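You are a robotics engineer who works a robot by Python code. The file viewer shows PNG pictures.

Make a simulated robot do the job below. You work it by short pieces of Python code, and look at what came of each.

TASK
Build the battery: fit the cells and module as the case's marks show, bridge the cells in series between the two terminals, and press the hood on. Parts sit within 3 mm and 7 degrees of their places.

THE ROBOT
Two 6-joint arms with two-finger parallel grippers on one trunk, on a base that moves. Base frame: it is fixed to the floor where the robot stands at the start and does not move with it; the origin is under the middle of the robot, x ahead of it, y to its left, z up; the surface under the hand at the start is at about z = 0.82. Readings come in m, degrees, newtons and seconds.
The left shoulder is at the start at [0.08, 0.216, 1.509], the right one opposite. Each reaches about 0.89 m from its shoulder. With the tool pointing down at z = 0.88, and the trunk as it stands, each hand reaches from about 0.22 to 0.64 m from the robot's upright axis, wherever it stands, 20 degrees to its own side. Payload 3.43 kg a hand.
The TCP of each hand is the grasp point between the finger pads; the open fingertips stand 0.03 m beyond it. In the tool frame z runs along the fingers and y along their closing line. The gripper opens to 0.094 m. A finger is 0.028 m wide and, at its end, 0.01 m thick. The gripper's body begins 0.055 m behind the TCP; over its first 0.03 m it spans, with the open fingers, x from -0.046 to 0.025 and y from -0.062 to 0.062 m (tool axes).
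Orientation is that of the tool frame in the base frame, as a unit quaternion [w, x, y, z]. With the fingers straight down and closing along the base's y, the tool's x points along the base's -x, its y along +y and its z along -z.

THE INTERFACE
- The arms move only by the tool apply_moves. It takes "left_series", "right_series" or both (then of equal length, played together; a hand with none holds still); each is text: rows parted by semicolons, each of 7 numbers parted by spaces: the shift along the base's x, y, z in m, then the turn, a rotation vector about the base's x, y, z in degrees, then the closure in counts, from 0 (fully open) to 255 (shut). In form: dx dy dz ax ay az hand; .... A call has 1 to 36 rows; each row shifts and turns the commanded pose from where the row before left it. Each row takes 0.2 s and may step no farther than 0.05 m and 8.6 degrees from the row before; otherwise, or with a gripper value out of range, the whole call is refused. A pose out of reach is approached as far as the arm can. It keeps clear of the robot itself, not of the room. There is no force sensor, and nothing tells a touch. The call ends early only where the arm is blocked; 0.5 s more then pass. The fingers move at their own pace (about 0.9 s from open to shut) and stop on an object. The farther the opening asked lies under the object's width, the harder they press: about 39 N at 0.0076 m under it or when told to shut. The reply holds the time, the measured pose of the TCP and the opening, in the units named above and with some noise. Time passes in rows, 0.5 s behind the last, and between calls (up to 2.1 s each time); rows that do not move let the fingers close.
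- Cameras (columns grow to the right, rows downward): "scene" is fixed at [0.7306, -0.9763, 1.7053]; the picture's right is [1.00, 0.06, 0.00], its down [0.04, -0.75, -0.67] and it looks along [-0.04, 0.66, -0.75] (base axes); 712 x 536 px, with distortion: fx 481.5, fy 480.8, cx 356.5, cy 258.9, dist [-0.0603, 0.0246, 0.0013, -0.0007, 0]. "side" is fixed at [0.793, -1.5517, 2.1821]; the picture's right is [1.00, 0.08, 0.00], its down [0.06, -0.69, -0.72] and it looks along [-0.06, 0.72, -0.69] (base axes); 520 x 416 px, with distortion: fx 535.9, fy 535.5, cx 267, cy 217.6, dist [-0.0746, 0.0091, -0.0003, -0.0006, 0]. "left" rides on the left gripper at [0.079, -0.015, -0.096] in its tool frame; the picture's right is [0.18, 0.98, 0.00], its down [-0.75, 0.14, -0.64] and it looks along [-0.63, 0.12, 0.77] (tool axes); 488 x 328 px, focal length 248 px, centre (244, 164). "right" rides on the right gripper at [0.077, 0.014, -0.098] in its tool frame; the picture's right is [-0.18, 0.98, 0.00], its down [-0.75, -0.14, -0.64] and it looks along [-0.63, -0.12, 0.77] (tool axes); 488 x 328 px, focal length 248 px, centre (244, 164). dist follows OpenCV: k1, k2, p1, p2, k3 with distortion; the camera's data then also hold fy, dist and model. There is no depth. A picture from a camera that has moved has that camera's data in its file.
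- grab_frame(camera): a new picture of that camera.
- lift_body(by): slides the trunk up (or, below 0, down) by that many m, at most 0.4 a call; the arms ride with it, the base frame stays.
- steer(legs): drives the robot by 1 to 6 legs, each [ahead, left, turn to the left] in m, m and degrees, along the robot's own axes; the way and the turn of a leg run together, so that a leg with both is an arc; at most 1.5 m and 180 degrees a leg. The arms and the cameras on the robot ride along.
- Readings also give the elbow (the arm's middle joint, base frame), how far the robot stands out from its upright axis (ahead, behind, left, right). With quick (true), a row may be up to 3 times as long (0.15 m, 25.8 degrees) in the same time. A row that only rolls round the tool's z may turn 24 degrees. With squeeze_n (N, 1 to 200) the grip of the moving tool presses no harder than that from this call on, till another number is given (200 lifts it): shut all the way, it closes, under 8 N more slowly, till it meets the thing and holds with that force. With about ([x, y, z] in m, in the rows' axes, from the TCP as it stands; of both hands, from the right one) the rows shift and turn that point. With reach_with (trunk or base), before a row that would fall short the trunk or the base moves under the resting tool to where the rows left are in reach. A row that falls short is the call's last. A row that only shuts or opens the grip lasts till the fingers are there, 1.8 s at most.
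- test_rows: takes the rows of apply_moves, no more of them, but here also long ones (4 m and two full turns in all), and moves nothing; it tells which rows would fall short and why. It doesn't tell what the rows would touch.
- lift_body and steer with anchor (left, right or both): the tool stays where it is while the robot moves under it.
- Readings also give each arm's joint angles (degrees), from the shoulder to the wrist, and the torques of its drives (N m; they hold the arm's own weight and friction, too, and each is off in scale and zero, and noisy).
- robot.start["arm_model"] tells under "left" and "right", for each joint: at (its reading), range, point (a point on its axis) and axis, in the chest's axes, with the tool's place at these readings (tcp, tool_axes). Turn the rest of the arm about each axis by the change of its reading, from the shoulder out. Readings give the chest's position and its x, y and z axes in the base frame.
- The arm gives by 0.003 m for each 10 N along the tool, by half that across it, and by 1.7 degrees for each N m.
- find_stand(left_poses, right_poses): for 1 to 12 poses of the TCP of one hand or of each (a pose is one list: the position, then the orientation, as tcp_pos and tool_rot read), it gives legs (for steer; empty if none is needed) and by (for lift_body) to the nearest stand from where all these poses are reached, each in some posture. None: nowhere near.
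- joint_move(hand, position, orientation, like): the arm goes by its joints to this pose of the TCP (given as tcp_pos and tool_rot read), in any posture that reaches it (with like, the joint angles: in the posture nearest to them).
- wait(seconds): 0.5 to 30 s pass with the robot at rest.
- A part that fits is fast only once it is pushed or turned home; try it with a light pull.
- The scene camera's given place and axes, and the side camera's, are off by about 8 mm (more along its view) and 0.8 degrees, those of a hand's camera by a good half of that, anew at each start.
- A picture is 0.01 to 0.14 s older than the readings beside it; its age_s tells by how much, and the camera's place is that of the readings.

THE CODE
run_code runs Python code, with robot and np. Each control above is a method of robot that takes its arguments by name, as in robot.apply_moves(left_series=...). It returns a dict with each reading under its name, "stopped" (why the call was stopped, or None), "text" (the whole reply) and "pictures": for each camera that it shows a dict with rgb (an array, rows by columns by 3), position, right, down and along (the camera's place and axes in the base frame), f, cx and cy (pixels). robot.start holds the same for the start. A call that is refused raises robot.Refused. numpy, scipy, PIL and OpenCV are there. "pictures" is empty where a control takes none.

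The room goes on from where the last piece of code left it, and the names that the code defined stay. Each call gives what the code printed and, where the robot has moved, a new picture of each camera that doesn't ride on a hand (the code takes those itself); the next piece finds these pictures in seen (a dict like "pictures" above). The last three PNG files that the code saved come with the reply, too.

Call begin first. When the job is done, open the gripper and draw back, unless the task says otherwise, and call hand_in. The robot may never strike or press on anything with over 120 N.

Request:
begin()

```text
The code runs in /workdir/runs/start0.
clock: 0.0
left_tcp_pos: [0.5531, 0.4162, 1.0542]
left_tool_rot: [0.0, 0.0, 1.0, 0.0]
left_opening: 0.094
left_joint angles: [22.9, 27.3, 0.0, 79.5, 0.0, -106.9, -22.9]
left_joint torques: [1.34, 17.02, 0.06, 7.08, 0.05, 0.0, 0.06]
left_elbow: [0.2643, 0.2911, 1.2049]
right_tcp_pos: [0.4608, -0.3525, 1.0557]
right_tool_rot: [0.001, 0.0, 1.0, -0.001]
right_opening: 0.094
right_joint angles: [19.9, 10.3, 0.0, 105.0, 0.0, -115.2, -19.9]
right_joint torques: [-0.32, 11.46, 0.44, 6.21, -0.06, 0.16, -0.01]
right_elbow: [0.174, -0.2509, 1.159]
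trunk travel left (down, up): [-0.84, 0.0]
robot x, y, heading: [-0.0002, 0.0006, -0.3]
stands out: [0.603, 0.332, 0.478, 0.415]
chest position: [0.0004, 0.0005, 1.5091]
chest axes: [[1.0, 0.0, -0.0002], [0.0, 1.0, 0.0], [0.0002, 0.0, 1.0]]
at 0 s; pictures: scene, side
```

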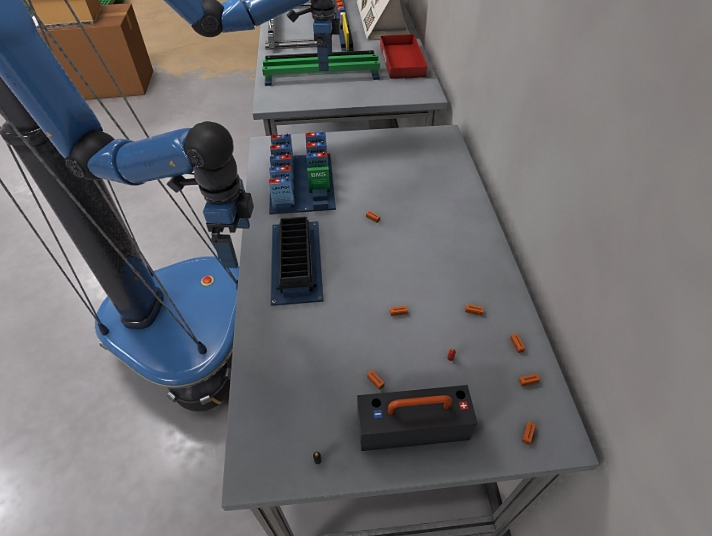

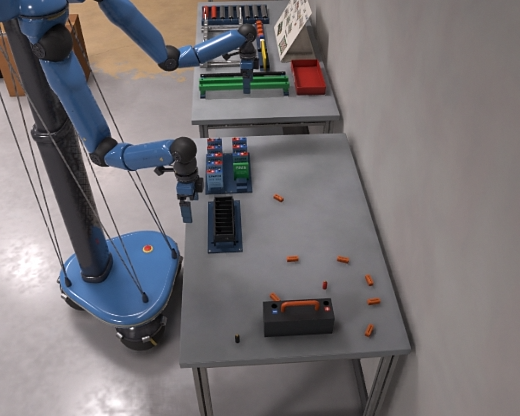

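```python
from PIL import Image
import cv2
print({k:(v if k!='pictures' else list(v.keys())) for k,v in robot.start.items()})
print([m for m in dir(robot) if not m.startswith('_')])
def save(img,name,scale=1,box=None):
    im=Image.fromarray(img)
    if box: im=im.crop(box)
    if scale!=1: im=im.resize((int(im.width*scale),int(im.height*scale)),Image.LANCZOS)
    im.save(name)
p=robot.start['pictures']['scene']
print({k:v for k,v in p.items() if k!='rgb'})
save(p['rgb'],'a.png',5,(240,115,400,315))
save(p['rgb'],'b.png',4,(290,280,570,480))
r=robot.grab_frame(camera='right')
print(r['text'])
save(r['pictures']['right']['rgb'],'c.png',2)
```

```text
{'stopped': None, 'text': 'clock: 0.0\nleft_tcp_pos: [0.5531, 0.4162, 1.0542]\nleft_tool_rot: [0.0, 0.0, 1.0, 0.0]\nleft_opening: 0.094\nleft_joint angles: [22.9, 27.3, 0.0, 79.5, 0.0, -106.9, -22.9]\nleft_joint torques: [1.34, 17.02, 0.06, 7.08, 0.05, 0.0, 0.06]\nleft_elbow: [0.2643, 0.2911, 1.2049]\nright_tcp_pos: [0.4608, -0.3525, 1.0557]\nright_tool_rot: [0.001, 0.0, 1.0, -0.001]\nright_opening: 0.094\nright_joint angles: [19.9, 10.3, 0.0, 105.0, 0.0, -115.2, -19.9]\nright_joint torques: [-0.32, 11.46, 0.44, 6.21, -0.06, 0.16, -0.01]\nright_elbow: [0.174, -0.2509, 1.159]\ntrunk travel left (down, up): [-0.84, 0.0]\nrobot x, y, heading: [-0.0002, 0.0006, -0.3]\nstands out: [0.603, 0.332, 0.478, 0.415]\nchest position: [0.0004, 0.0005, 1.5091]\nchest axes: [[1.0, 0.0, -0.0002], [0.0, 1.0, 0.0], [0.0002, 0.0, 1.0]]', 'clock': 0.0, 'left_tcp_pos': [0.5531, 0.4162, 1.0542], 'left_tool_rot': [0.0, 0.0, 1.0, 0.0], 'left_opening': 0.094, 'left_joint angles': [22.9, 27.3, 0.0, 79.5, 0.0, -106.9, -22.9], 'left_joint torques': [1.34, 17.02, 0.06, 7.08, 0.05, 0.0, 0.06], 'left_elbow': [0.2643, 0.2911, 1.2049], 'right_tcp_pos': [0.4608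, -0.3525, 1.0557], 'right_tool_rot': [0.001, 0.0, 1.0, -0.001], 'right_opening': 0.094, 'right_joint angles': [19.9, 10.3, 0.0, 105.0, 0.0, -115.2, -19.9], 'right_joint torques': [-0.32, 11.46, 0.44, 6.21, -0.06, 0.16, -0.01], 'right_elbow': [0.174, -0.2509, 1.159], 'trunk travel left (down, up)': [-0.84, 0.0], 'robot x, y, heading': [-0.0002, 0.0006, -0.3], 'stands out': [0.603, 0.332, 0.478, 0.415], 'chest position': [0.0004, 0.0005, 1.5091], 'chest axes': [[1.0, 0.0, -0.0002], [0.0, 1.0, 0.0], [0.0002, 0.0, 1.0]], 'pictures': ['scene', 'right', 'left', 'side'], 'arm_model': {'left': {'at': [22.94, 27.32, 0.0, 79.54, 0.0, -106.86, -22.94], 'range': [[-107.0, 107.0], [-66.0, 124.0], [0.0, 0.0], [2.0, 147.0], [-164.0, 164.0], [-115.0, 115.0], [-172.0, 172.0]], 'point': [[0.0796, 0.2156, 0.1021], [0.0796, 0.2156, 0.0002], [0.1256, 0.2351, -0.0964], [0.2632, 0.2933, -0.3047], [0.3626, 0.3354, -0.3107], [0.5529, 0.4159, -0.248], [0.5529, 0.4159, -0.318]], 'axis': [[-0.0002, 0.0, 1.0], [0.3898, -0.9209, 0.0001], [0.0, 0.0, 0.0], [0.3898, -0.9209, 0.0001], [-0.8812, -0.3731, -0.2903], [0.3898, -0.9209, 0.0], [-0.0002, -0.0001, 1.0]], 'slides': [False, False, False, False, False, False, False], 'tcp': [0.553, 0.4159, -0.453], 'tool_axes': [[-1.0, -0.0001, -0.0002], [-0.0001, 1.0, 0.0001], [0.0002, 0.0001, -1.0]]}, 'right': {'at': [19.92, 10.27, 0.0, 105.0, 0.0, -115.16, -19.91], 'range': [[-107.0, 107.0], [-66.0, 124.0], [0.0, 0.0], [2.0, 147.0], [-164.0, 164.0], [-115.0, 115.0], [-172.0, 172.0]], 'point': [[0.0796, -0.2157, 0.1021], [0.0796, -0.2157, 0.0002], [0.0979, -0.2223, -0.1068], [0.1747, -0.2501, -0.3498], [0.276, -0.2868, -0.3398], [0.4596, -0.3533, -0.2476], [0.4597, -0.3533, -0.3176]], 'axis': [[0.0002, 0.0, -1.0], [-0.3406, -0.9402, -0.0001], [0.0, 0.0, 0.0], [-0.3406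, -0.9402, -0.0001], [0.8501, -0.308, 0.4271], [-0.3407, -0.9402, -0.0001], [0.002, -0.0007, -1.0]], 'slides': [False, False, False, False, False, False, False], 'tcp': [0.46, -0.3534, -0.4526], 'tool_axes': [[-1.0, 0.0001, -0.002], [0.0001, 1.0, -0.0007], [0.002, -0.0007, -1.0]]}}}
['Refused', 'start']
{'position': array([ 0.7306, -0.9763,  1.7053]), 'right': array([0.9982, 0.0603, 0.    ]), 'down': array([ 0.045 , -0.7452, -0.6653]), 'along': array([-0.0401,  0.6641, -0.7466]), 'f': 481.5, 'cx': 356.5, 'cy': 258.9, 'fy': 480.8, 'dist': array([-0.0603,  0.0246,  0.0013, -0.0007,  0.    ]), 'model': 'radial', 'age_s': 0.024}
taken
at 0 s; pictures: a.png, b.png, c.png
```

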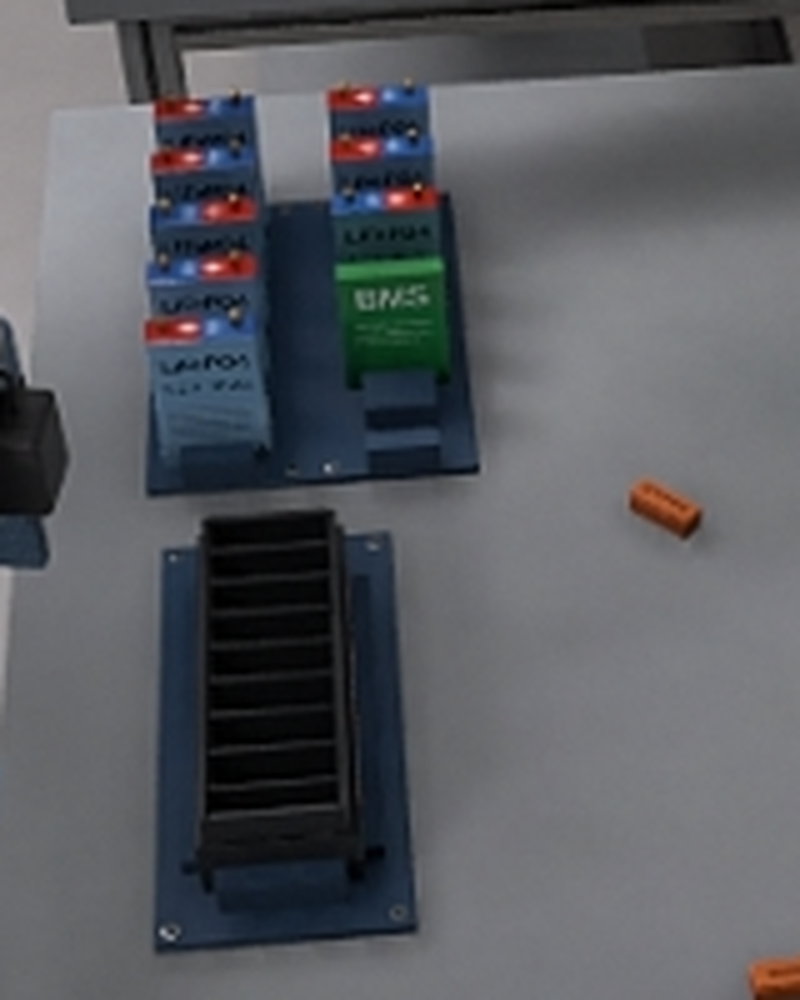

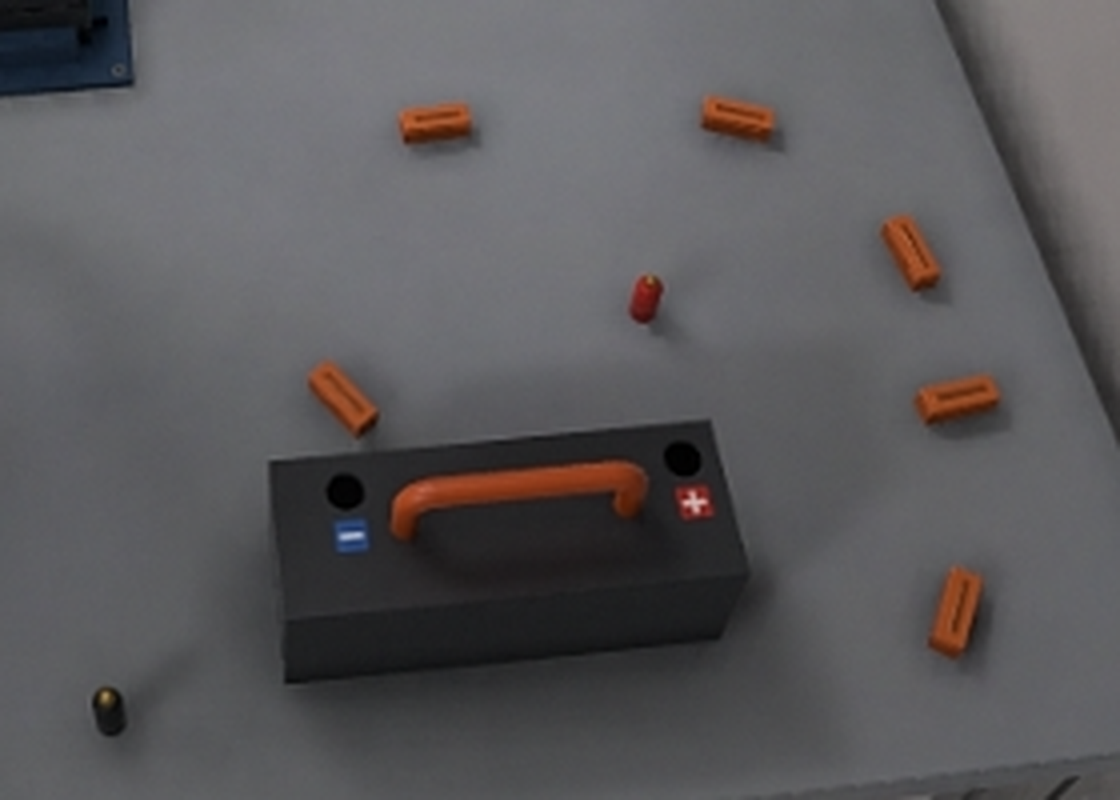

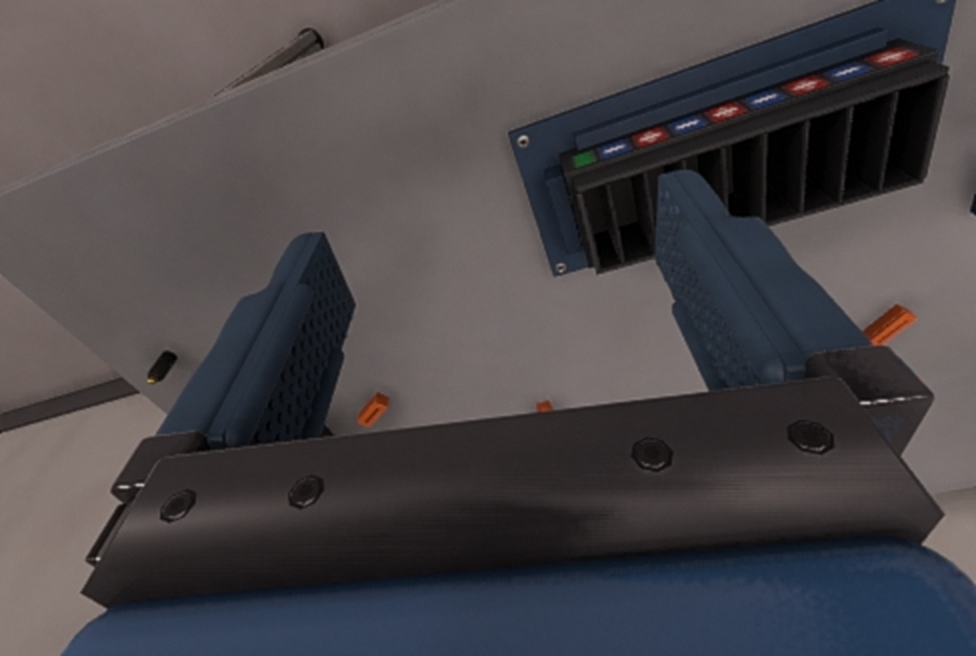

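```python
from scipy.spatial.transform import Rotation as Rot
np.set_printoptions(precision=4,suppress=True,linewidth=160)
def ray(p,u,v):
    f=p['f']; fy=p.get('fy',f)
    if 'dist' in p and p['dist'] is not None:
        K=np.array([[f,0,p['cx']],[0,fy,p['cy']],[0,0,1.]])
        x,y=cv2.undistortPoints(np.array([[[u,v]]],float),K,np.array(p['dist'],float))[0,0]
    else:
        x,y=(u-p['cx'])/f,(v-p['cy'])/fy
    d=x*np.array(p['right'])+y*np.array(p['down'])+np.array(p['along'])
    return np.array(p['position'],float),d/np.linalg.norm(d)
def onz(p,u,v,z):
    o,d=ray(p,u,v); return o+d*(z-o[2])/d[2]
def proj(p,X):
    X=np.atleast_2d(X)-np.array(p['position'])
    c=np.stack([X@np.array(p['right']),X@np.array(p['down']),X@np.array(p['along'])],1)
    f=p['f']; fy=p.get('fy',f)
    if 'dist' in p and p['dist'] is not None:
        K=np.array([[f,0,p['cx']],[0,fy,p['cy']],[0,0,1.]])
        return cv2.projectPoints(c,np.zeros(3),np.zeros(3),K,np.array(p['dist'],float))[0][:,0]
    return np.stack([p['cx']+f*c[:,0]/c[:,2],p['cy']+fy*c[:,1]/c[:,2]],1)
def tri(obs):
    A=np.zeros((3,3));b=np.zeros(3)
    for p,u,v in obs:
        o,d=ray(p,u,v);M=np.eye(3)-np.outer(d,d);A+=M;b+=M@o
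    X=np.linalg.solve(A,b)
    return X,[np.round(proj(p,X)[0]-[u,v],1) for p,u,v in obs]
sc=robot.start['pictures']['scene']
for n,(u,v,z) in dict(plateNL=(271.5,305,.82),plateNR=(323,301,.82),plateFL=(272.5,224.5,.82),plateFR=(318,221.5,.82),rackNL=(269.5,214,.82),rackNR=(336,209.5,.82),rackFR=(329,154,.82),
  b1=(373,216,.83),b2=(399,311,.83),b3=(474,310,.83),b4=(518,343,.83),b5=(529,380,.83),b6=(529,433,.83),b7=(375.5,380,.83),red=(451,358,.82),blk=(317.5,461,.82),hoodNL=(361.5,450.5,.82),hoodNR=(470,439,.82),
  tNL=(222,509,.82),tNR=(598,463,.82),tFL=(250,137,.82),tFR=(457,125,.82)).items():
    print(n,onz(sc,u,v,z))
print({k:v for k,v in r['pictures']['right'].items() if k!='rgb'})
r2=robot.grab_frame(camera='left')
print(r2.keys())
save(r2['pictures']['left']['rgb'],'c.png',2)
```

```text
plateNL [ 0.4987 -0.3407  0.82  ]
plateNR [ 0.6144 -0.3222  0.82  ]
plateFL [ 0.4547 -0.0807  0.82  ]
plateFR [ 0.5733 -0.0623  0.82  ]
rackNL [ 0.4394 -0.0409  0.82  ]
rackNR [ 0.6167 -0.0127  0.82  ]
rackFR [0.5728 0.2375 0.82  ]
b1 [ 0.718 -0.043  0.83 ]
b2 [ 0.7873 -0.347   0.83  ]
b3 [ 0.9548 -0.3345  0.83  ]
b4 [ 1.0402 -0.4157  0.83  ]
b5 [ 1.0488 -0.5019  0.83  ]
b6 [ 1.0303 -0.6117  0.83  ]
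b7 [ 0.741  -0.5186  0.83  ]
red [ 0.8969 -0.4539  0.82  ]
blk [ 0.6424 -0.6809  0.82  ]
hoodNL [ 0.7206 -0.6571  0.82  ]
hoodNR [ 0.9211 -0.6246  0.82  ]
tNL [ 0.4891 -0.7723  0.82  ]
tNR [ 1.1511 -0.658   0.82  ]
tFL [0.3102 0.3149 0.82  ]
tFR [0.9795 0.4253 0.82  ]
{'position': array([ 0.3836, -0.3397,  1.1517]), 'right': array([ 0.1842,  0.9829, -0.0001]), 'down': array([ 0.7527, -0.141 ,  0.643 ]), 'along': array([ 0.6321, -0.1185, -0.7659]), 'f': 248.4, 'cx': 244.0, 'cy': 164.0, 'age_s': 0.041}
dict_keys(['stopped', 'text', 'taken', 'pictures'])
at 0 s; pictures: c.png
```

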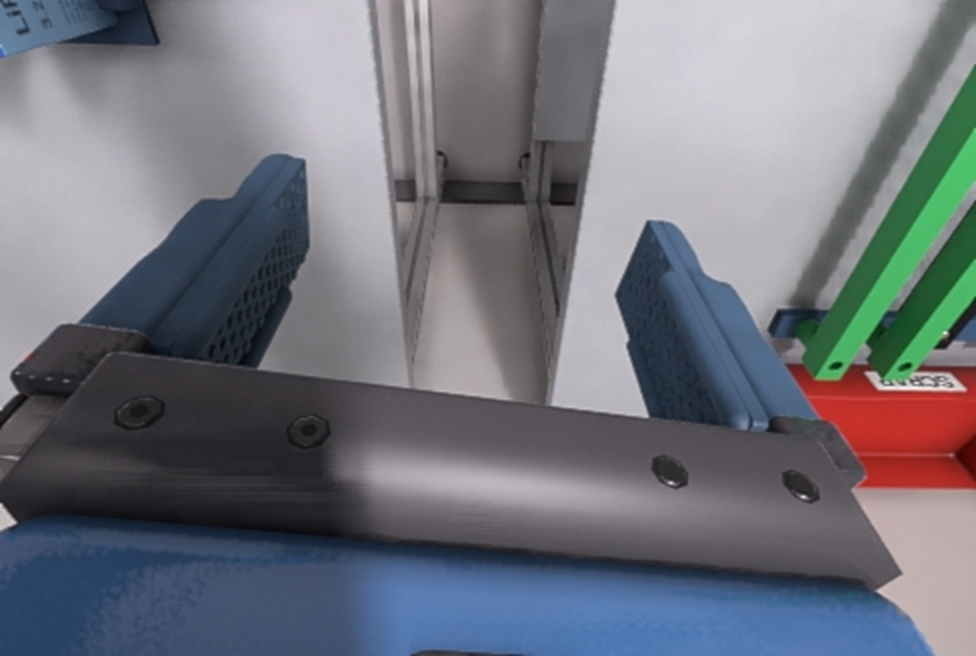

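```python
import time, pickle
def q2R(q): return Rot.from_quat([q[1],q[2],q[3],q[0]])
def R2q(R):
    q=R.as_quat(); return [q[3],q[0],q[1],q[2]]
for i in range(5):
    t0=time.time()
    w=robot.wait(seconds=0.5)
    print(round(time.time()-t0,2),w['clock'],w['right_tcp_pos'],w['right_tool_rot'],w['right_opening'],w['right_joint angles'],w['right_joint torques'],w['chest position'],w['robot x, y, heading'])
print(w['text'])
t=robot.test_rows(right_series="0 0.15 0 0 0 0 0; 0 0 0 0 0 90 0")
print(t)
```

```text
0.48 0.5 [0.4607, -0.3525, 1.0557] [0.001, 0.0, 1.0, -0.001] 0.094 [19.9, 10.3, 0.0, 105.0, 0.0, -115.2, -19.9] [-0.25, 11.66, 0.27, 5.93, -0.03, 0.08, 0.07] [0.0004, 0.0005, 1.5091] [-0.0002, 0.0006, -0.3]
0.55 1.0 [0.4608, -0.3525, 1.0557] [0.001, 0.0, 1.0, -0.001] 0.094 [19.9, 10.3, 0.0, 105.0, 0.0, -115.2, -19.9] [-0.16, 11.35, 0.38, 6.34, -0.07, 0.12, 0.01] [0.0004, 0.0005, 1.5091] [-0.0002, 0.0006, -0.3]
0.51 1.5 [0.4608, -0.3525, 1.0557] [0.001, 0.0, 1.0, -0.001] 0.094 [19.9, 10.3, 0.0, 105.0, 0.0, -115.2, -19.9] [-0.28, 11.52, 0.41, 6.17, -0.12, 0.09, 0.06] [0.0004, 0.0005, 1.5091] [-0.0002, 0.0006, -0.3]
0.53 2.0 [0.4608, -0.3525, 1.0557] [0.001, 0.0, 1.0, -0.001] 0.094 [19.9, 10.3, 0.0, 105.0, 0.0, -115.2, -19.9] [-0.33, 11.53, 0.25, 6.43, -0.01, 0.09, 0.04] [0.0004, 0.0005, 1.5091] [-0.0002, 0.0006, -0.3]
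0.49 2.5 [0.4608, -0.3525, 1.0557] [0.001, 0.0, 1.0, -0.001] 0.094 [19.9, 10.3, 0.0, 105.0, 0.0, -115.2, -19.9] [-0.7, 11.81, 0.4, 5.95, -0.03, 0.05, 0.02] [0.0004, 0.0005, 1.5091] [-0.0002, 0.0006, -0.3]
clock: 2.5
left_tcp_pos: [0.5531, 0.4162, 1.0542]
left_tool_rot: [0.0, 0.0, 1.0, 0.0]
left_opening: 0.094
left_joint angles: [22.9, 27.3, 0.0, 79.5, 0.0, -106.9, -22.9]
left_joint torques: [1.5, 16.83, 0.11, 7.14, 0.01, 0.0, 0.1]
left_elbow: [0.2632, 0.2932, 1.203]
right_tcp_pos: [0.4608, -0.3525, 1.0557]
right_tool_rot: [0.001, 0.0, 1.0, -0.001]
right_opening: 0.094
right_joint angles: [19.9, 10.3, 0.0, 105.0, 0.0, -115.2, -19.9]
right_joint torques: [-0.7, 11.81, 0.4, 5.95, -0.03, 0.05, 0.02]
right_elbow: [0.174, -0.2509, 1.159]
trunk travel left (down, up): [-0.84, 0.0]
robot x, y, heading: [-0.0002, 0.0006, -0.3]
stands out: [0.603, 0.332, 0.478, 0.415]
chest position: [0.0004, 0.0005, 1.5091]
chest axes: [[1.0, 0.0, -0.0002], [0.0, 1.0, 0.0], [0.0002, 0.0, 1.0]]
{'stopped': None, 'text': 'right hand would fall short: row 1, 2 (row 1: joint 5 at its end (1 is at the shoulder); short by 0.101 m and 0.0 degrees; no clear posture reaches the last pose from here; it does with the base -0.071 m ahead and 0.071 to the left; it does with the tool turned by [0.0, -15.0, 0.0] degrees about the base axes; with reach_with the robot looks for a place from which the rows are in reach)', 'right hand would fall short': 'row 1, 2 (row 1: joint 5 at its end (1 is at the shoulder); short by 0.101 m and 0.0 degrees; no clear posture reaches the last pose from here; it does with the base -0.071 m ahead and 0.071 to the left; it does with the tool turned by [0.0, -15.0, 0.0] degrees about the base axes; with reach_with the robot looks for a place from which the rows are in reach)', 'pictures':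 {}}
at 3 s; pictures: scene, side
```

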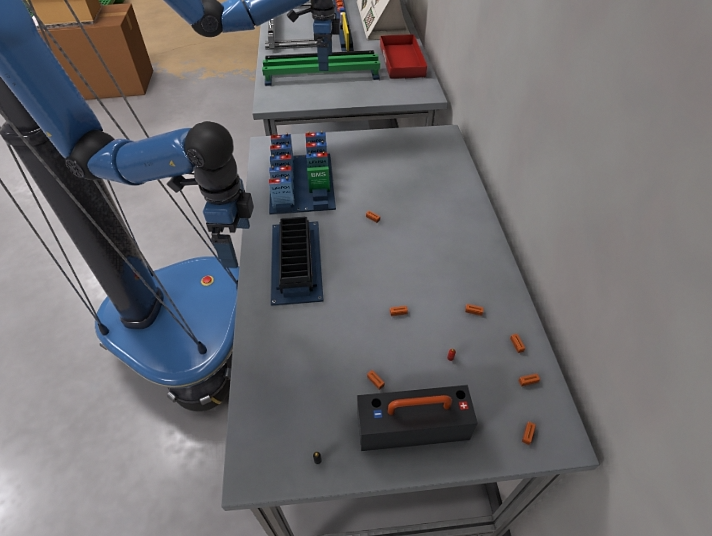

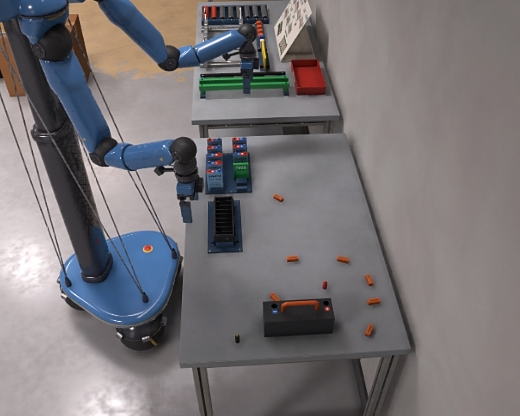

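```python
TH=np.radians(9.4)
S={'last':w}
CMD={h:[np.array(w[h+'_tcp_pos']),q2R(w[h+'_tool_rot']),0] for h in('left','right')}
R0=q2R([0,0,1,0])
def Rd(yaw,pitch=0,roll=0):
    # yaw about base z (deg); pitch about tool y; roll about tool x
    return Rot.from_euler('z',yaw,degrees=True)*R0*Rot.from_euler('y',pitch,degrees=True)*Rot.from_euler('x',roll,degrees=True)
def meas(h='right',w=None):
    w=w or S['last']; return np.array(w[h+'_tcp_pos']),q2R(w[h+'_tool_rot'])
def resync(h='right'):
    p,R=meas(h); CMD[h][0]=p; CMD[h][1]=R
def mkrows(h,wps,step=0.03,astep=7.0,start=None,ease=True):
    p,R,g=start or CMD[h]; rows=[]
    for wp in wps:
        P,Q,G=(list(wp)+[None,None])[:3]
        P=p if P is None else np.array(P,float); Q=R if Q is None else Q; G=g if G is None else G
        d=P-p; rv=(Q*R.inv()).as_rotvec(degrees=True)
        n=max(1,int(np.ceil(max(np.linalg.norm(d)/step,np.linalg.norm(rv)/astep)-1e-6)))
        wts=np.ones(n)
        if ease and n>=3: wts=np.r_[0.5,np.ones(n-1),0.5]
        wts=wts/wts.sum()
        for k in wts: rows.append(np.r_[d*k,rv*k,G])
        p,R,g=P,Q,G
    return rows,[p,R,g]
def fmt(rows): return '; '.join(' '.join('%.6f'%x for x in r[:6])+' %d'%round(r[6]) for r in rows)
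def run(h,wps,step=0.03,astep=7.0,check=True,verbose=True,**kw):
    rows,end=mkrows(h,wps,step,astep)
    for i in range(0,len(rows),36):
        ch=rows[i:i+36]
        if check:
            t=robot.test_rows(**{h+'_series':fmt(ch)})
            if 'fall short' in t['text'] and 'no row' not in t['text']:
                raise RuntimeError(t['text'])
        w=robot.apply_moves(**{h+'_series':fmt(ch)},**kw); S['last']=w
        for r_ in ch:
            CMD[h][0]=CMD[h][0]+r_[:3]; CMD[h][1]=Rot.from_rotvec(r_[3:6],degrees=True)*CMD[h][1]; CMD[h][2]=r_[6]
        if w['stopped']:
            print('STOPPED',w['stopped']); print(w['text']); resync(h); raise RuntimeError('stopped')
    if verbose: status(h)
    return w
def status(h='right'):
    w=S['last']; p,R=meas(h)
    print('t',w['clock'],'p',p,'err mm',np.round((p-CMD[h][0])*1000,1),'rerr',np.round((R*CMD[h][1].inv()).as_rotvec(degrees=True),2),'open',w[h+'_opening'],'q',w[h+'_joint angles'],'chest',w['chest position'][2])
def goto(P=None,Q=None,G=None,h='right',**kw): return run(h,[(P,Q,G)],**kw)
PICS=[]
def snap(h='right',name=None,scale=2,rot=True):
    g=robot.grab_frame(camera=h); p=dict(g['pictures'][h])
    if h in('left','right'):
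        p['tcp'],p['R']=meas(h); p['opening']=S['last'][h+'_opening']; p['q']=S['last'][h+'_joint angles']
    p['cam']=h; p['id']=len(PICS); PICS.append(p)
    if name: save(p['rgb'],name,scale)
    return p
print(robot.test_rows(right_series="0.05 0 -0.03 0 0 0 0")['text'])
goto([0.50,-0.35,1.02],Rd(9.4))
goto([0.50,-0.21,1.02],Rd(9.4))
p=snap(name='a.png')
print(p['position'],p['R'].inv().apply(p['position']-p['tcp']),[p['R'].inv().apply(p[k]) for k in('right','down','along')])
```

```text
every row is in reach
t 3.5 p [ 0.498  -0.3504  1.0202] err mm [-2.  -0.4  0.2] rerr [-0.12  0.1  -0.11] open 0.094 q [17.9, 14.5, 0.0, 92.7, -0.1, -107.2, -27.2] chest 1.5091
t 5.2 p [ 0.5014 -0.2106  1.0197] err mm [ 1.4 -0.6 -0.3] rerr [-0.12  0.1  -0.11] open 0.094 q [-0.8, 11.3, 0.0, 97.0, -0.1, -108.4, -8.4] chest 1.5091
[ 0.4223 -0.2076  1.1176] [ 0.0778  0.0156 -0.0978] [array([-0.1854,  0.9826, -0.0033]), array([-0.7537, -0.1443, -0.6412]), array([-0.6305, -0.1164,  0.7674])]
at 5 s; pictures: scene, side, a.png
```

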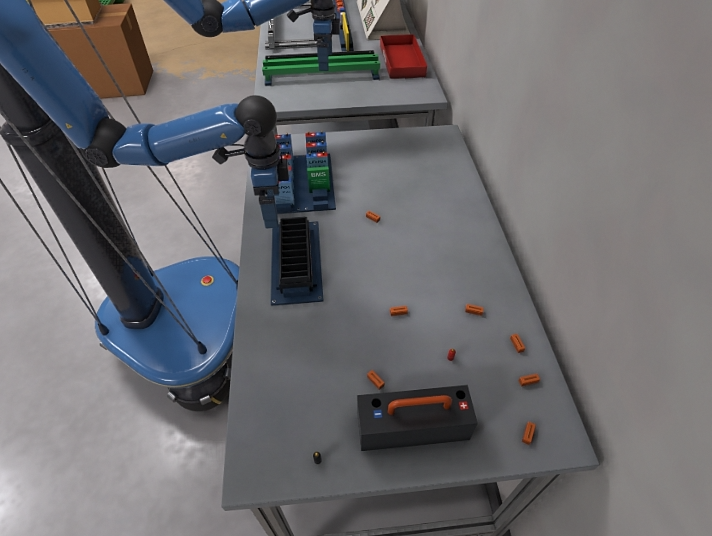

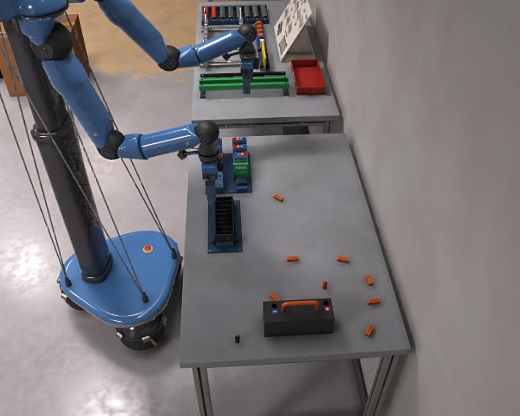

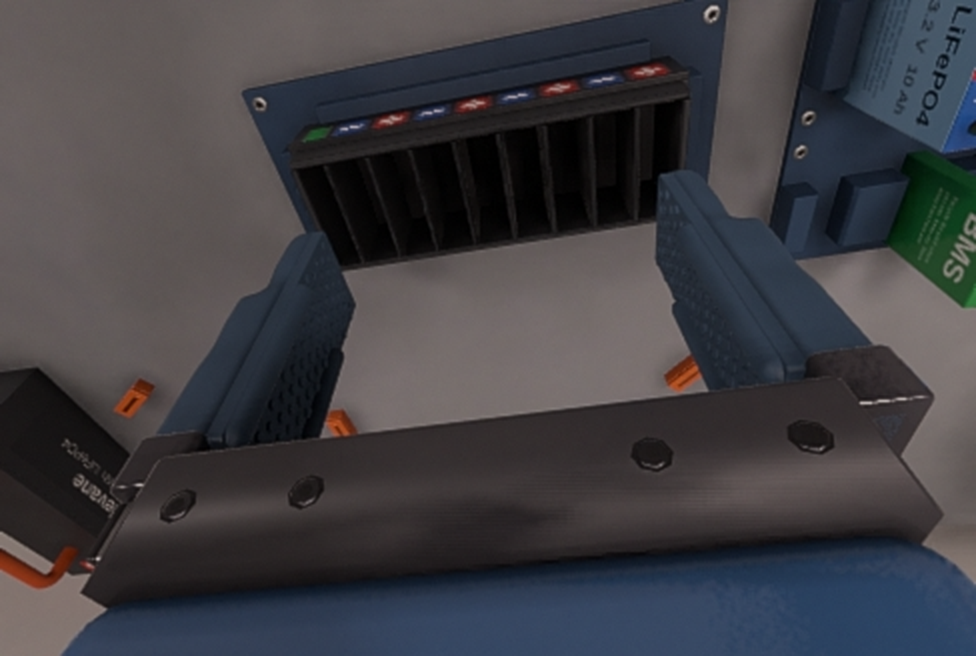

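```python
def wait(s=0.5):
    S['last']=robot.wait(seconds=s); return S['last']
def snap(h='right',name=None,scale=2):
    g=robot.grab_frame(camera=h); p=dict(g['pictures'][h])
    if h in('left','right'):
        p['tcp'],p['R']=meas(h); p['opening']=S['last'][h+'_opening']; p['q']=S['last'][h+'_joint angles']
        p['cmd']=(CMD[h][0].copy(),CMD[h][1]); p['chest']=S['last']['chest position']; p['chestax']=S['last']['chest axes']
    p['cam']=h; p['id']=len(PICS); PICS.append(p)
    if name: save(p['rgb'],name,scale)
    return p
def cmp(p):
    Rc=Rot.from_matrix(np.array([p['right'],p['down'],p['along']]).T)
    print(p['id'],'cam in meas',p['R'].inv().apply(p['position']-p['tcp']),(p['R'].inv()*Rc).as_rotvec(degrees=True).round(2),'cam in cmd',p['cmd'][1].inv().apply(p['position']-p['cmd'][0]),(p['cmd'][1].inv()*Rc).as_rotvec(degrees=True).round(2))
for i in range(3):
    wait(1.0); status(); cmp(snap())
goto([0.54,-0.21,1.0],Rd(9.4)); cmp(snap(name='a.png'))
wait(1.0); status(); cmp(snap())
goto([0.54,-0.21,1.0],Rd(9.4,-20)); cmp(snap(name='b.png'))
wait(1.0); status(); cmp(snap())
```

```text
t 6.2 p [ 0.5006 -0.2106  1.0213] err mm [ 0.6 -0.6  1.3] rerr [-0.02  0.23 -0.11] open 0.094 q [-0.7, 11.4, 0.0, 97.0, 0.0, -108.5, -8.5] chest 1.5091
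1 cam in meas [ 0.0769  0.0135 -0.0959] [-29.09 -35.05  96.07] cam in cmd [ 0.076   0.0129 -0.0975] [-28.88 -34.9   96.22]
t 7.2 p [ 0.5006 -0.2105  1.0213] err mm [ 0.6 -0.5  1.3] rerr [-0.02  0.23 -0.11] open 0.094 q [-0.7, 11.4, 0.0, 97.0, 0.0, -108.5, -8.5] chest 1.5091
2 cam in meas [ 0.0768  0.0134 -0.0959] [-29.08 -35.05  96.07] cam in cmd [ 0.0759  0.013  -0.0975] [-28.87 -34.91  96.21]
t 8.2 p [ 0.5006 -0.2106  1.0213] err mm [ 0.6 -0.6  1.3] rerr [-0.02  0.23 -0.11] open 0.094 q [-0.7, 11.4, 0.0, 97.0, 0.0, -108.5, -8.5] chest 1.5091
3 cam in meas [ 0.0769  0.0135 -0.0959] [-29.09 -35.05  96.07] cam in cmd [ 0.076   0.0129 -0.0975] [-28.88 -34.9   96.22]
t 9.2 p [ 0.5404 -0.2125  1.0014] err mm [ 0.4 -2.5  1.4] rerr [-0.02  0.23 -0.11] open 0.094 q [-0.4, 17.2, 0.0, 85.3, 0.0, -102.5, -8.8] chest 1.509
4 cam in meas [ 0.0762  0.014  -0.0951] [-29.08 -34.97  96.05] cam in cmd [ 0.0758  0.0115 -0.0968] [-28.87 -34.83  96.2 ]
t 10.2 p [ 0.5407 -0.2124  1.0012] err mm [ 0.7 -2.4  1.2] rerr [-0.02  0.23 -0.11] open 0.094 q [-0.4, 17.1, 0.0, 85.3, 0.0, -102.5, -8.8] chest 1.5084
5 cam in meas [ 0.0762  0.014  -0.095 ] [-29.09 -34.99  96.04] cam in cmd [ 0.0755  0.0116 -0.0965] [-28.88 -34.84  96.18]
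t 11.5 p [ 0.5396 -0.2114  0.9996] err mm [-0.4 -1.4 -0.4] rerr [-0.03  0.24 -0.08] open 0.094 q [1.1, 5.9, 0.0, 98.1, 3.6, -84.4, -10.1] chest 1.5084
6 cam in meas [ 0.0769  0.0143 -0.0968] [-29.21 -34.94  95.93] cam in cmd [ 0.0772  0.0131 -0.0969] [-28.97 -34.81  96.04]
t 12.5 p [ 0.5394 -0.2114  0.9995] err mm [-0.6 -1.4 -0.5] rerr [-0.03  0.24 -0.08] open 0.094 q [1.1, 5.9, 0.0, 98.1, 3.6, -84.4, -10.1] chest 1.5084
7 cam in meas [ 0.0767  0.0143 -0.0969] [-29.16 -34.9   95.94] cam in cmd [ 0.0772  0.0132 -0.0971] [-28.92 -34.77  96.05]
at 12 s; pictures: scene, side, a.png, b.png
```

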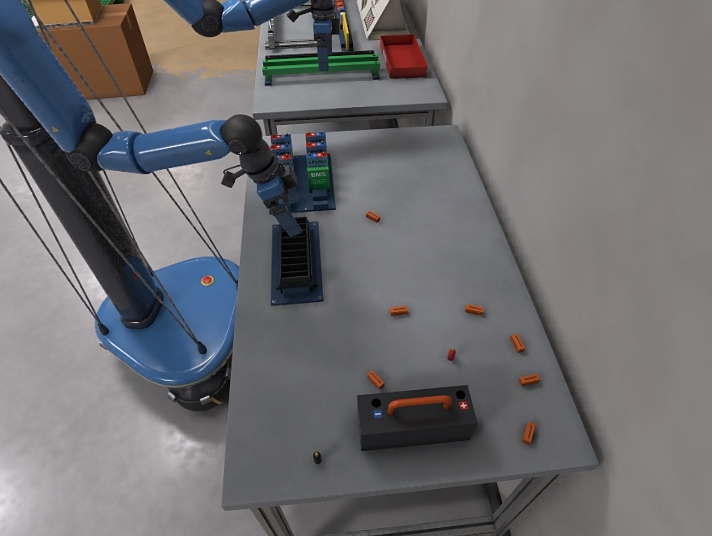

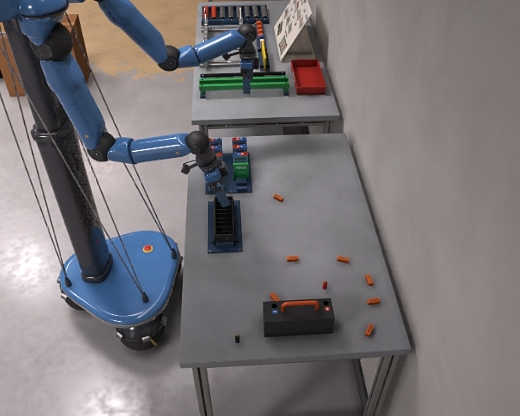

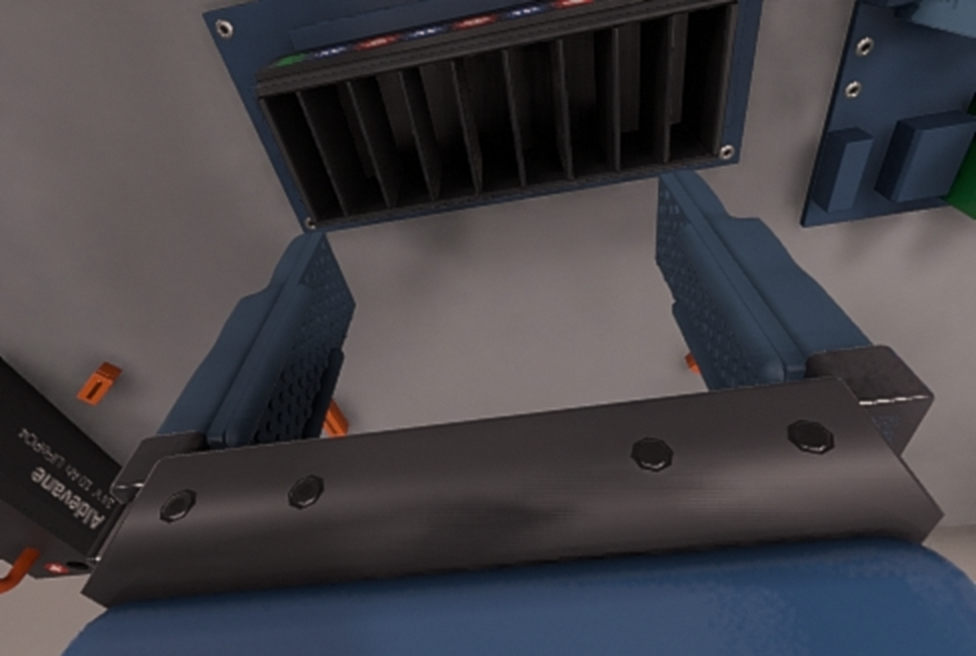

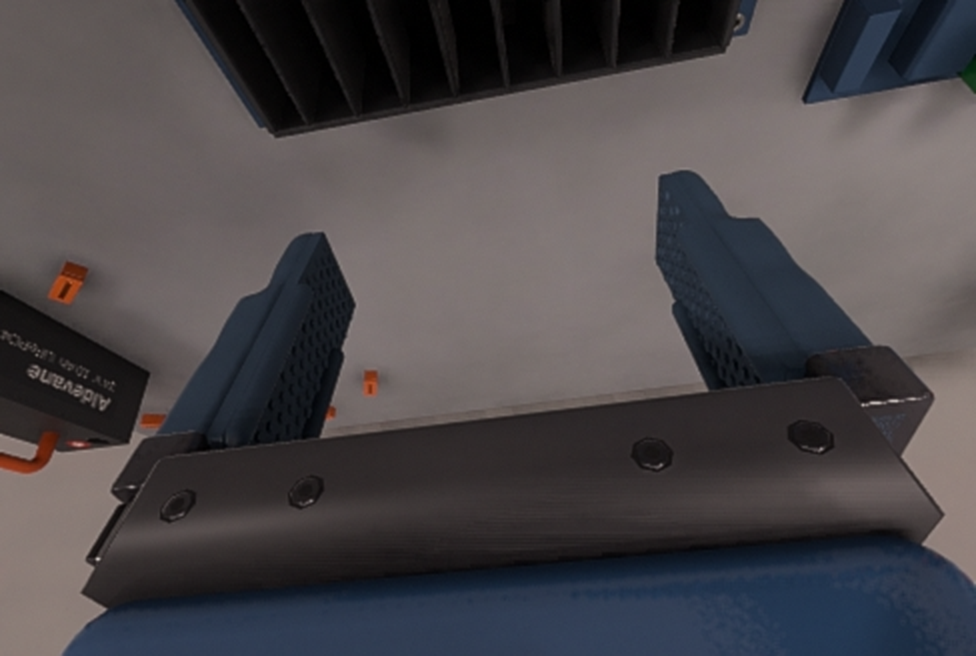

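```python
sc=seen['scene']; sd=seen['side']
for n,(a,b) in dict(estop=((207,280),(148,249)),rodFR=((203,350),(145,299)),rodR=((104,332),(67,285)),pole=((142,320),(97,277)),tNL=((222,509),(180,365)),tNR=((598,463),(411,349)),red=((451,355),(325,285)),blk=((317.5,458),(237.5,339)),cell=((269.5,181),(207,172)),hoodTL=((357.5,395.5),(263,302))).items():
    print(n,tri([(sc,*a),(sd,*b)]))
save(sd['rgb'],'a.png',3,(0,100,300,416))
save(sc['rgb'],'b.png',3,(0,100,330,536))
goto([0.50,-0.21,1.03],Rd(9.4))
```

```text
estop (array([0.0754, 0.163 , 0.2747]), [array([-2. , -2.1]), array([1.5, 1.7])])
rodFR (array([ 0.156 , -0.1695,  0.3175]), [array([-3.9, -2.4]), array([2.9, 1.9])])
rodR (array([-0.2553, -0.0746,  0.2462]), [array([-2.8, -3.2]), array([2. , 2.6])])
pole (array([-0.122 , -0.0265,  0.2635]), [array([-2.6, -2.8]), array([1.9, 2.3])])
tNL (array([ 0.4884, -0.7766,  0.8442]), [array([-4.1, -1.1]), array([2.4, 0.8])])
tNR (array([ 1.1393, -0.6669,  0.8431]), [array([-0.4,  0.3]), array([ 0.3, -0.2])])
red (array([ 0.8827, -0.4936,  0.8986]), [array([ 0.1, -0.1]), array([-0.,  0.])])
blk (array([ 0.6418, -0.6946,  0.8754]), [array([-3.3, -0.1]), array([2. , 0.1])])
cell (array([0.41  , 0.1124, 0.8171]), [array([-0.3, -2.5]), array([0.2, 1.7])])
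hoodTL (array([ 0.7065, -0.613 ,  0.9507]), [array([-2.3,  0.3]), array([ 1.4, -0.2])])
t 13.6 p [ 0.4995 -0.2114  1.0298] err mm [-0.5 -1.4 -0.2] rerr [ 0.01 -0.11 -0.11] open 0.094 q [-0.6, 11.4, 0.0, 98.9, 0.0, -110.1, -8.7] chest 1.5084
at 14 s; pictures: scene, side, a.png, b.png
```

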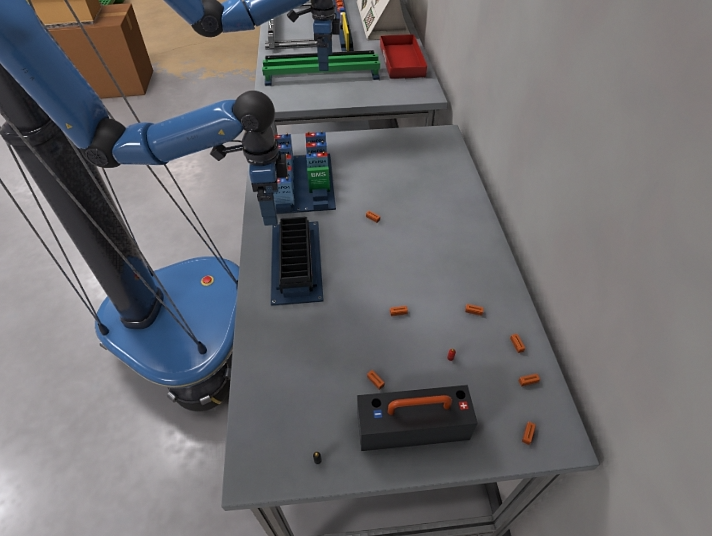

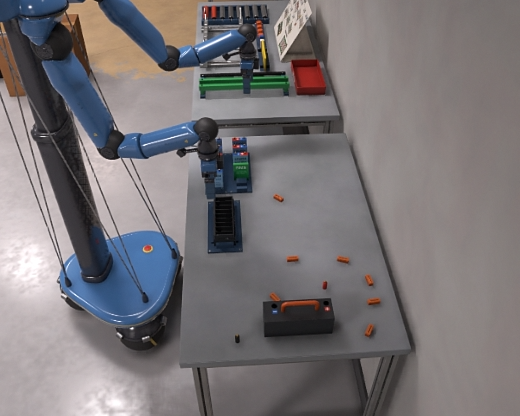

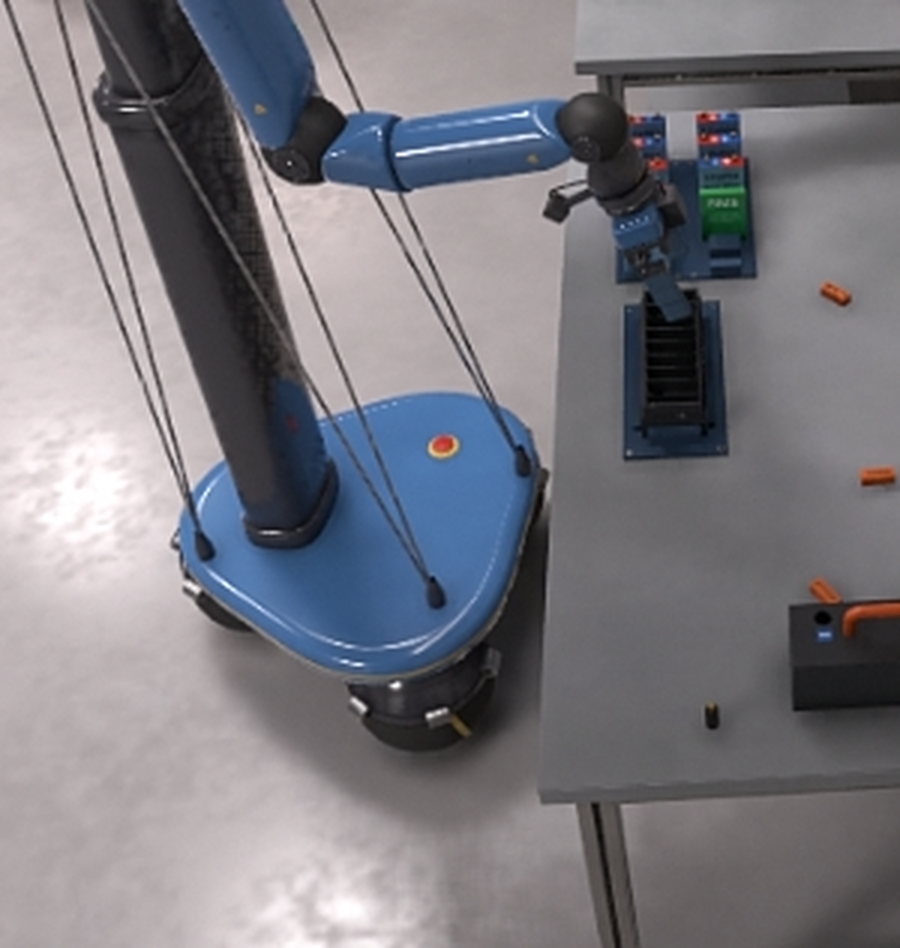

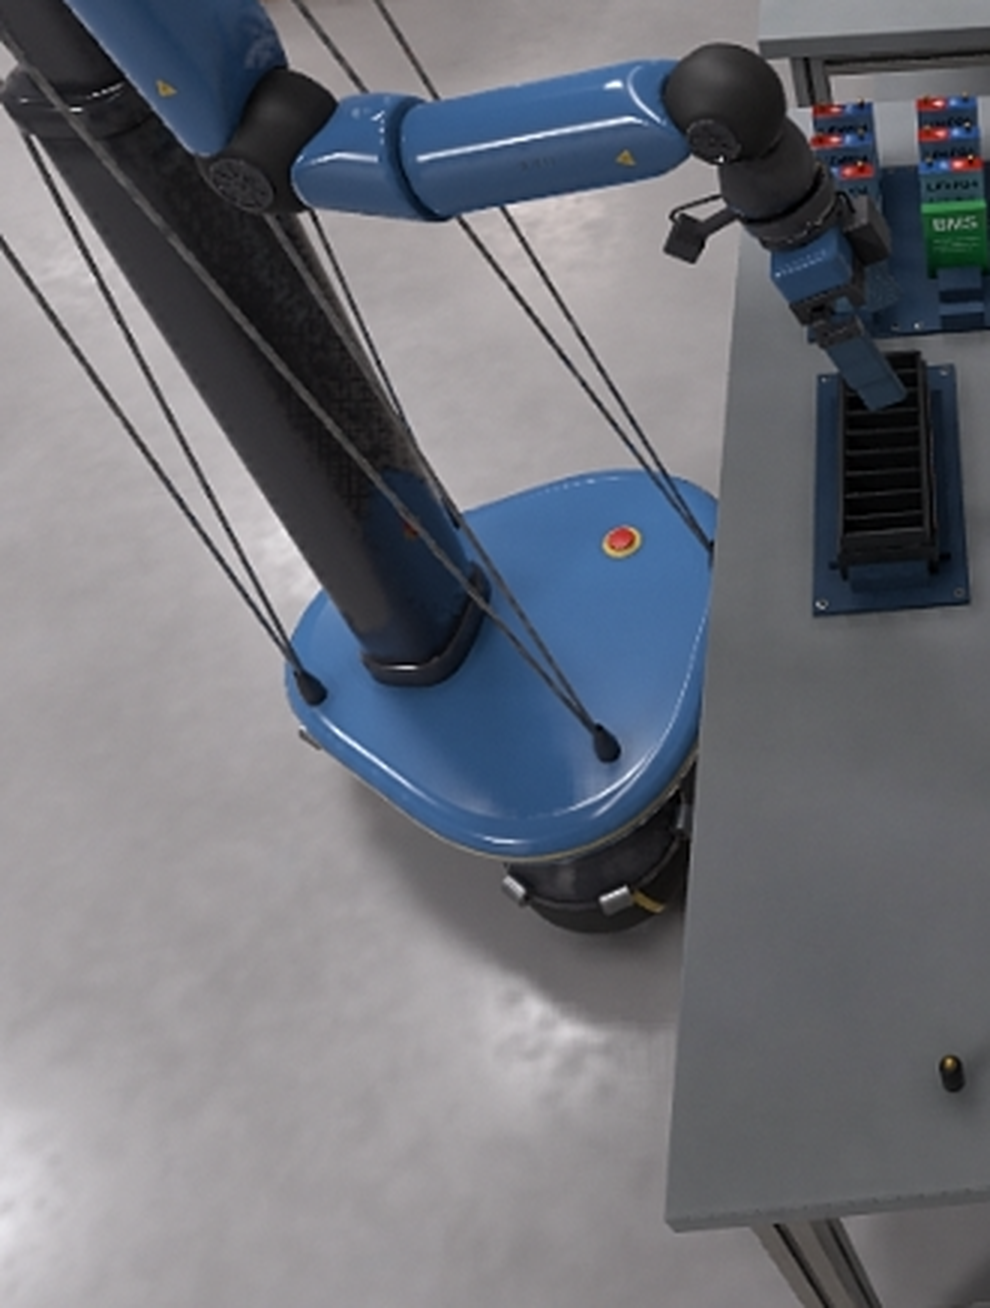

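```python
goto([0.40,0.45,1.05],Rd(30),h='left')
goto([0.15,0.53,1.03],Rd(75),h='left')
goto([0.50,-0.25,1.045],Rd(0))
w=robot.steer(legs=[[0.0,0.12,0],[0,0,20]]); S['last']=w; print(w['text']); resync('right'); resync('left')
```

```text
t 15.4 p [0.4004 0.4508 1.0512] err mm [0.4 0.8 1.2] rerr [-0.19 -0.17  0.13] open 0.094 q [36.4, 8.9, 0.0, 106.1, 0.2, -115.0, -6.3] chest 1.5084
t 17.8 p [0.1491 0.5308 1.0311] err mm [-0.9  0.8  1.1] rerr [ 0.07 -0.09 -0.27] open 0.094 q [77.6, -3.3, 0.0, 116.6, 0.2, -113.2, -2.8] chest 1.5084
t 18.8 p [ 0.4981 -0.2515  1.0444] err mm [-1.9 -1.5 -0.6] rerr [ 0.11 -0.23 -0.  ] open 0.094 q [4.9, 12.1, 0.0, 100.3, 0.1, -112.2, -4.8] chest 1.5084
clock: 21.6
left_tcp_pos: [-0.0422, 0.6654, 1.0305]
left_tool_rot: [-0.001, 0.736, -0.677, 0.0]
left_opening: 0.094
left_joint angles: [77.6, -3.4, 0.0, 116.7, 0.1, -113.2, -2.9]
left_joint torques: [1.45, 7.2, 0.11, 7.17, 0.05, 0.04, 0.07]
left_elbow: [0.0007, 0.3645, 1.1467]
right_tcp_pos: [0.5544, 0.0513, 1.0436]
right_tool_rot: [0.002, -0.174, 0.985, 0.001]
right_opening: 0.094
right_joint angles: [4.9, 12.1, 0.0, 100.4, 0.0, -112.4, -4.8]
right_joint torques: [-0.39, 12.76, 0.29, 6.09, -0.02, 0.09, 0.01]
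right_elbow: [0.2552, -0.0283, 1.1601]
trunk travel left (down, up): [-0.84, 0.0]
robot x, y, heading: [0.0013, 0.117, 20.0]
stands out: [0.544, 0.378, 0.579, 0.361]
chest position: [0.0002, 0.1175, 1.5083]
chest axes: [[0.9396, 0.3422, 0.0001], [-0.3422, 0.9396, 0.0004], [0.0, -0.0004, 1.0]]
at 22 s; pictures: scene, side
```

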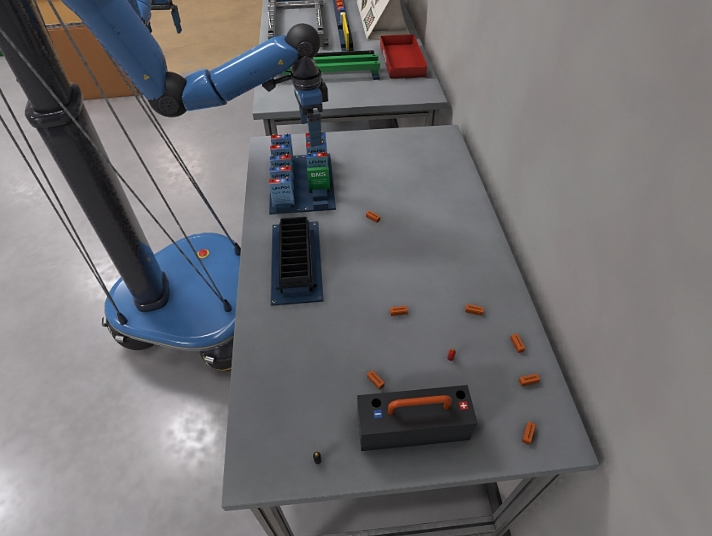

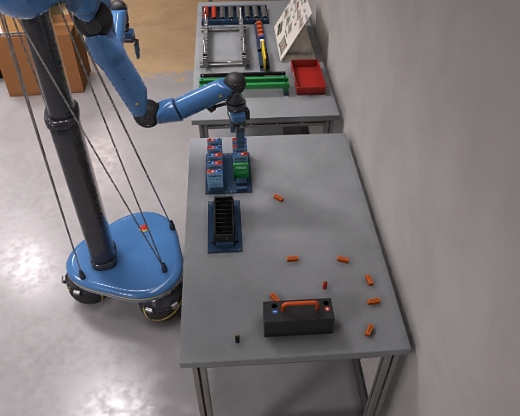

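```python
goto([0.48,0.09,1.04],Rd(9.4)); wait(); cmp(snap(name='a.png'))
goto([0.52,0.02,1.04],Rd(99.4)); wait(); cmp(snap(name='b.png'))
goto([0.50,0.09,1.04],Rd(9.4))
goto([0.50,0.12,1.04],Rd(-80.6)); wait(); cmp(snap(name='c.png'))
```

```text
t 22.8 p [0.4812 0.0925 1.0409] err mm [1.2 2.5 0.9] rerr [-0.33 -0.14  0.  ] open 0.094 q [-4.5, 3.5, 0.0, 110.7, -0.3, -114.1, 14.9] chest 1.509
8 cam in meas [ 0.0768  0.0139 -0.0968] [-29.04 -34.87  96.01] cam in cmd [ 0.0752  0.0164 -0.0976] [-28.89 -35.    95.81]
t 26.6 p [0.5214 0.0204 1.041 ] err mm [1.4 0.4 1. ] rerr [ 0.01 -0.16 -0.16] open 0.094 q [8.0, 5.8, 0.0, 108.0, 0.0, -113.7, -87.3] chest 1.509
9 cam in meas [ 0.0763  0.0146 -0.097 ] [-28.96 -34.83  96.06] cam in cmd [ 0.0762  0.0134 -0.0978] [-28.78 -35.03  96.22]
t 30.2 p [0.5009 0.0918 1.0414] err mm [0.9 1.8 1.4] rerr [ 0.01 -0.11  0.  ] open 0.094 q [-2.9, 6.2, 0.0, 107.4, 0.0, -113.6, 13.5] chest 1.509
t 33.3 p [0.5005 0.121  1.039 ] err mm [ 0.5  1.  -1. ] rerr [-0.01  0.16 -0.16] open 0.094 q [-6.8, 8.3, 0.0, 104.7, 0.2, -113.1, 107.5] chest 1.509
10 cam in meas [ 0.0763  0.0155 -0.0986] [-28.9  -35.05  96.12] cam in cmd [ 0.0769  0.0159 -0.0979] [-28.79 -34.89  96.07]
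at 34 s; pictures: scene, side, a.png, b.png, c.png
```

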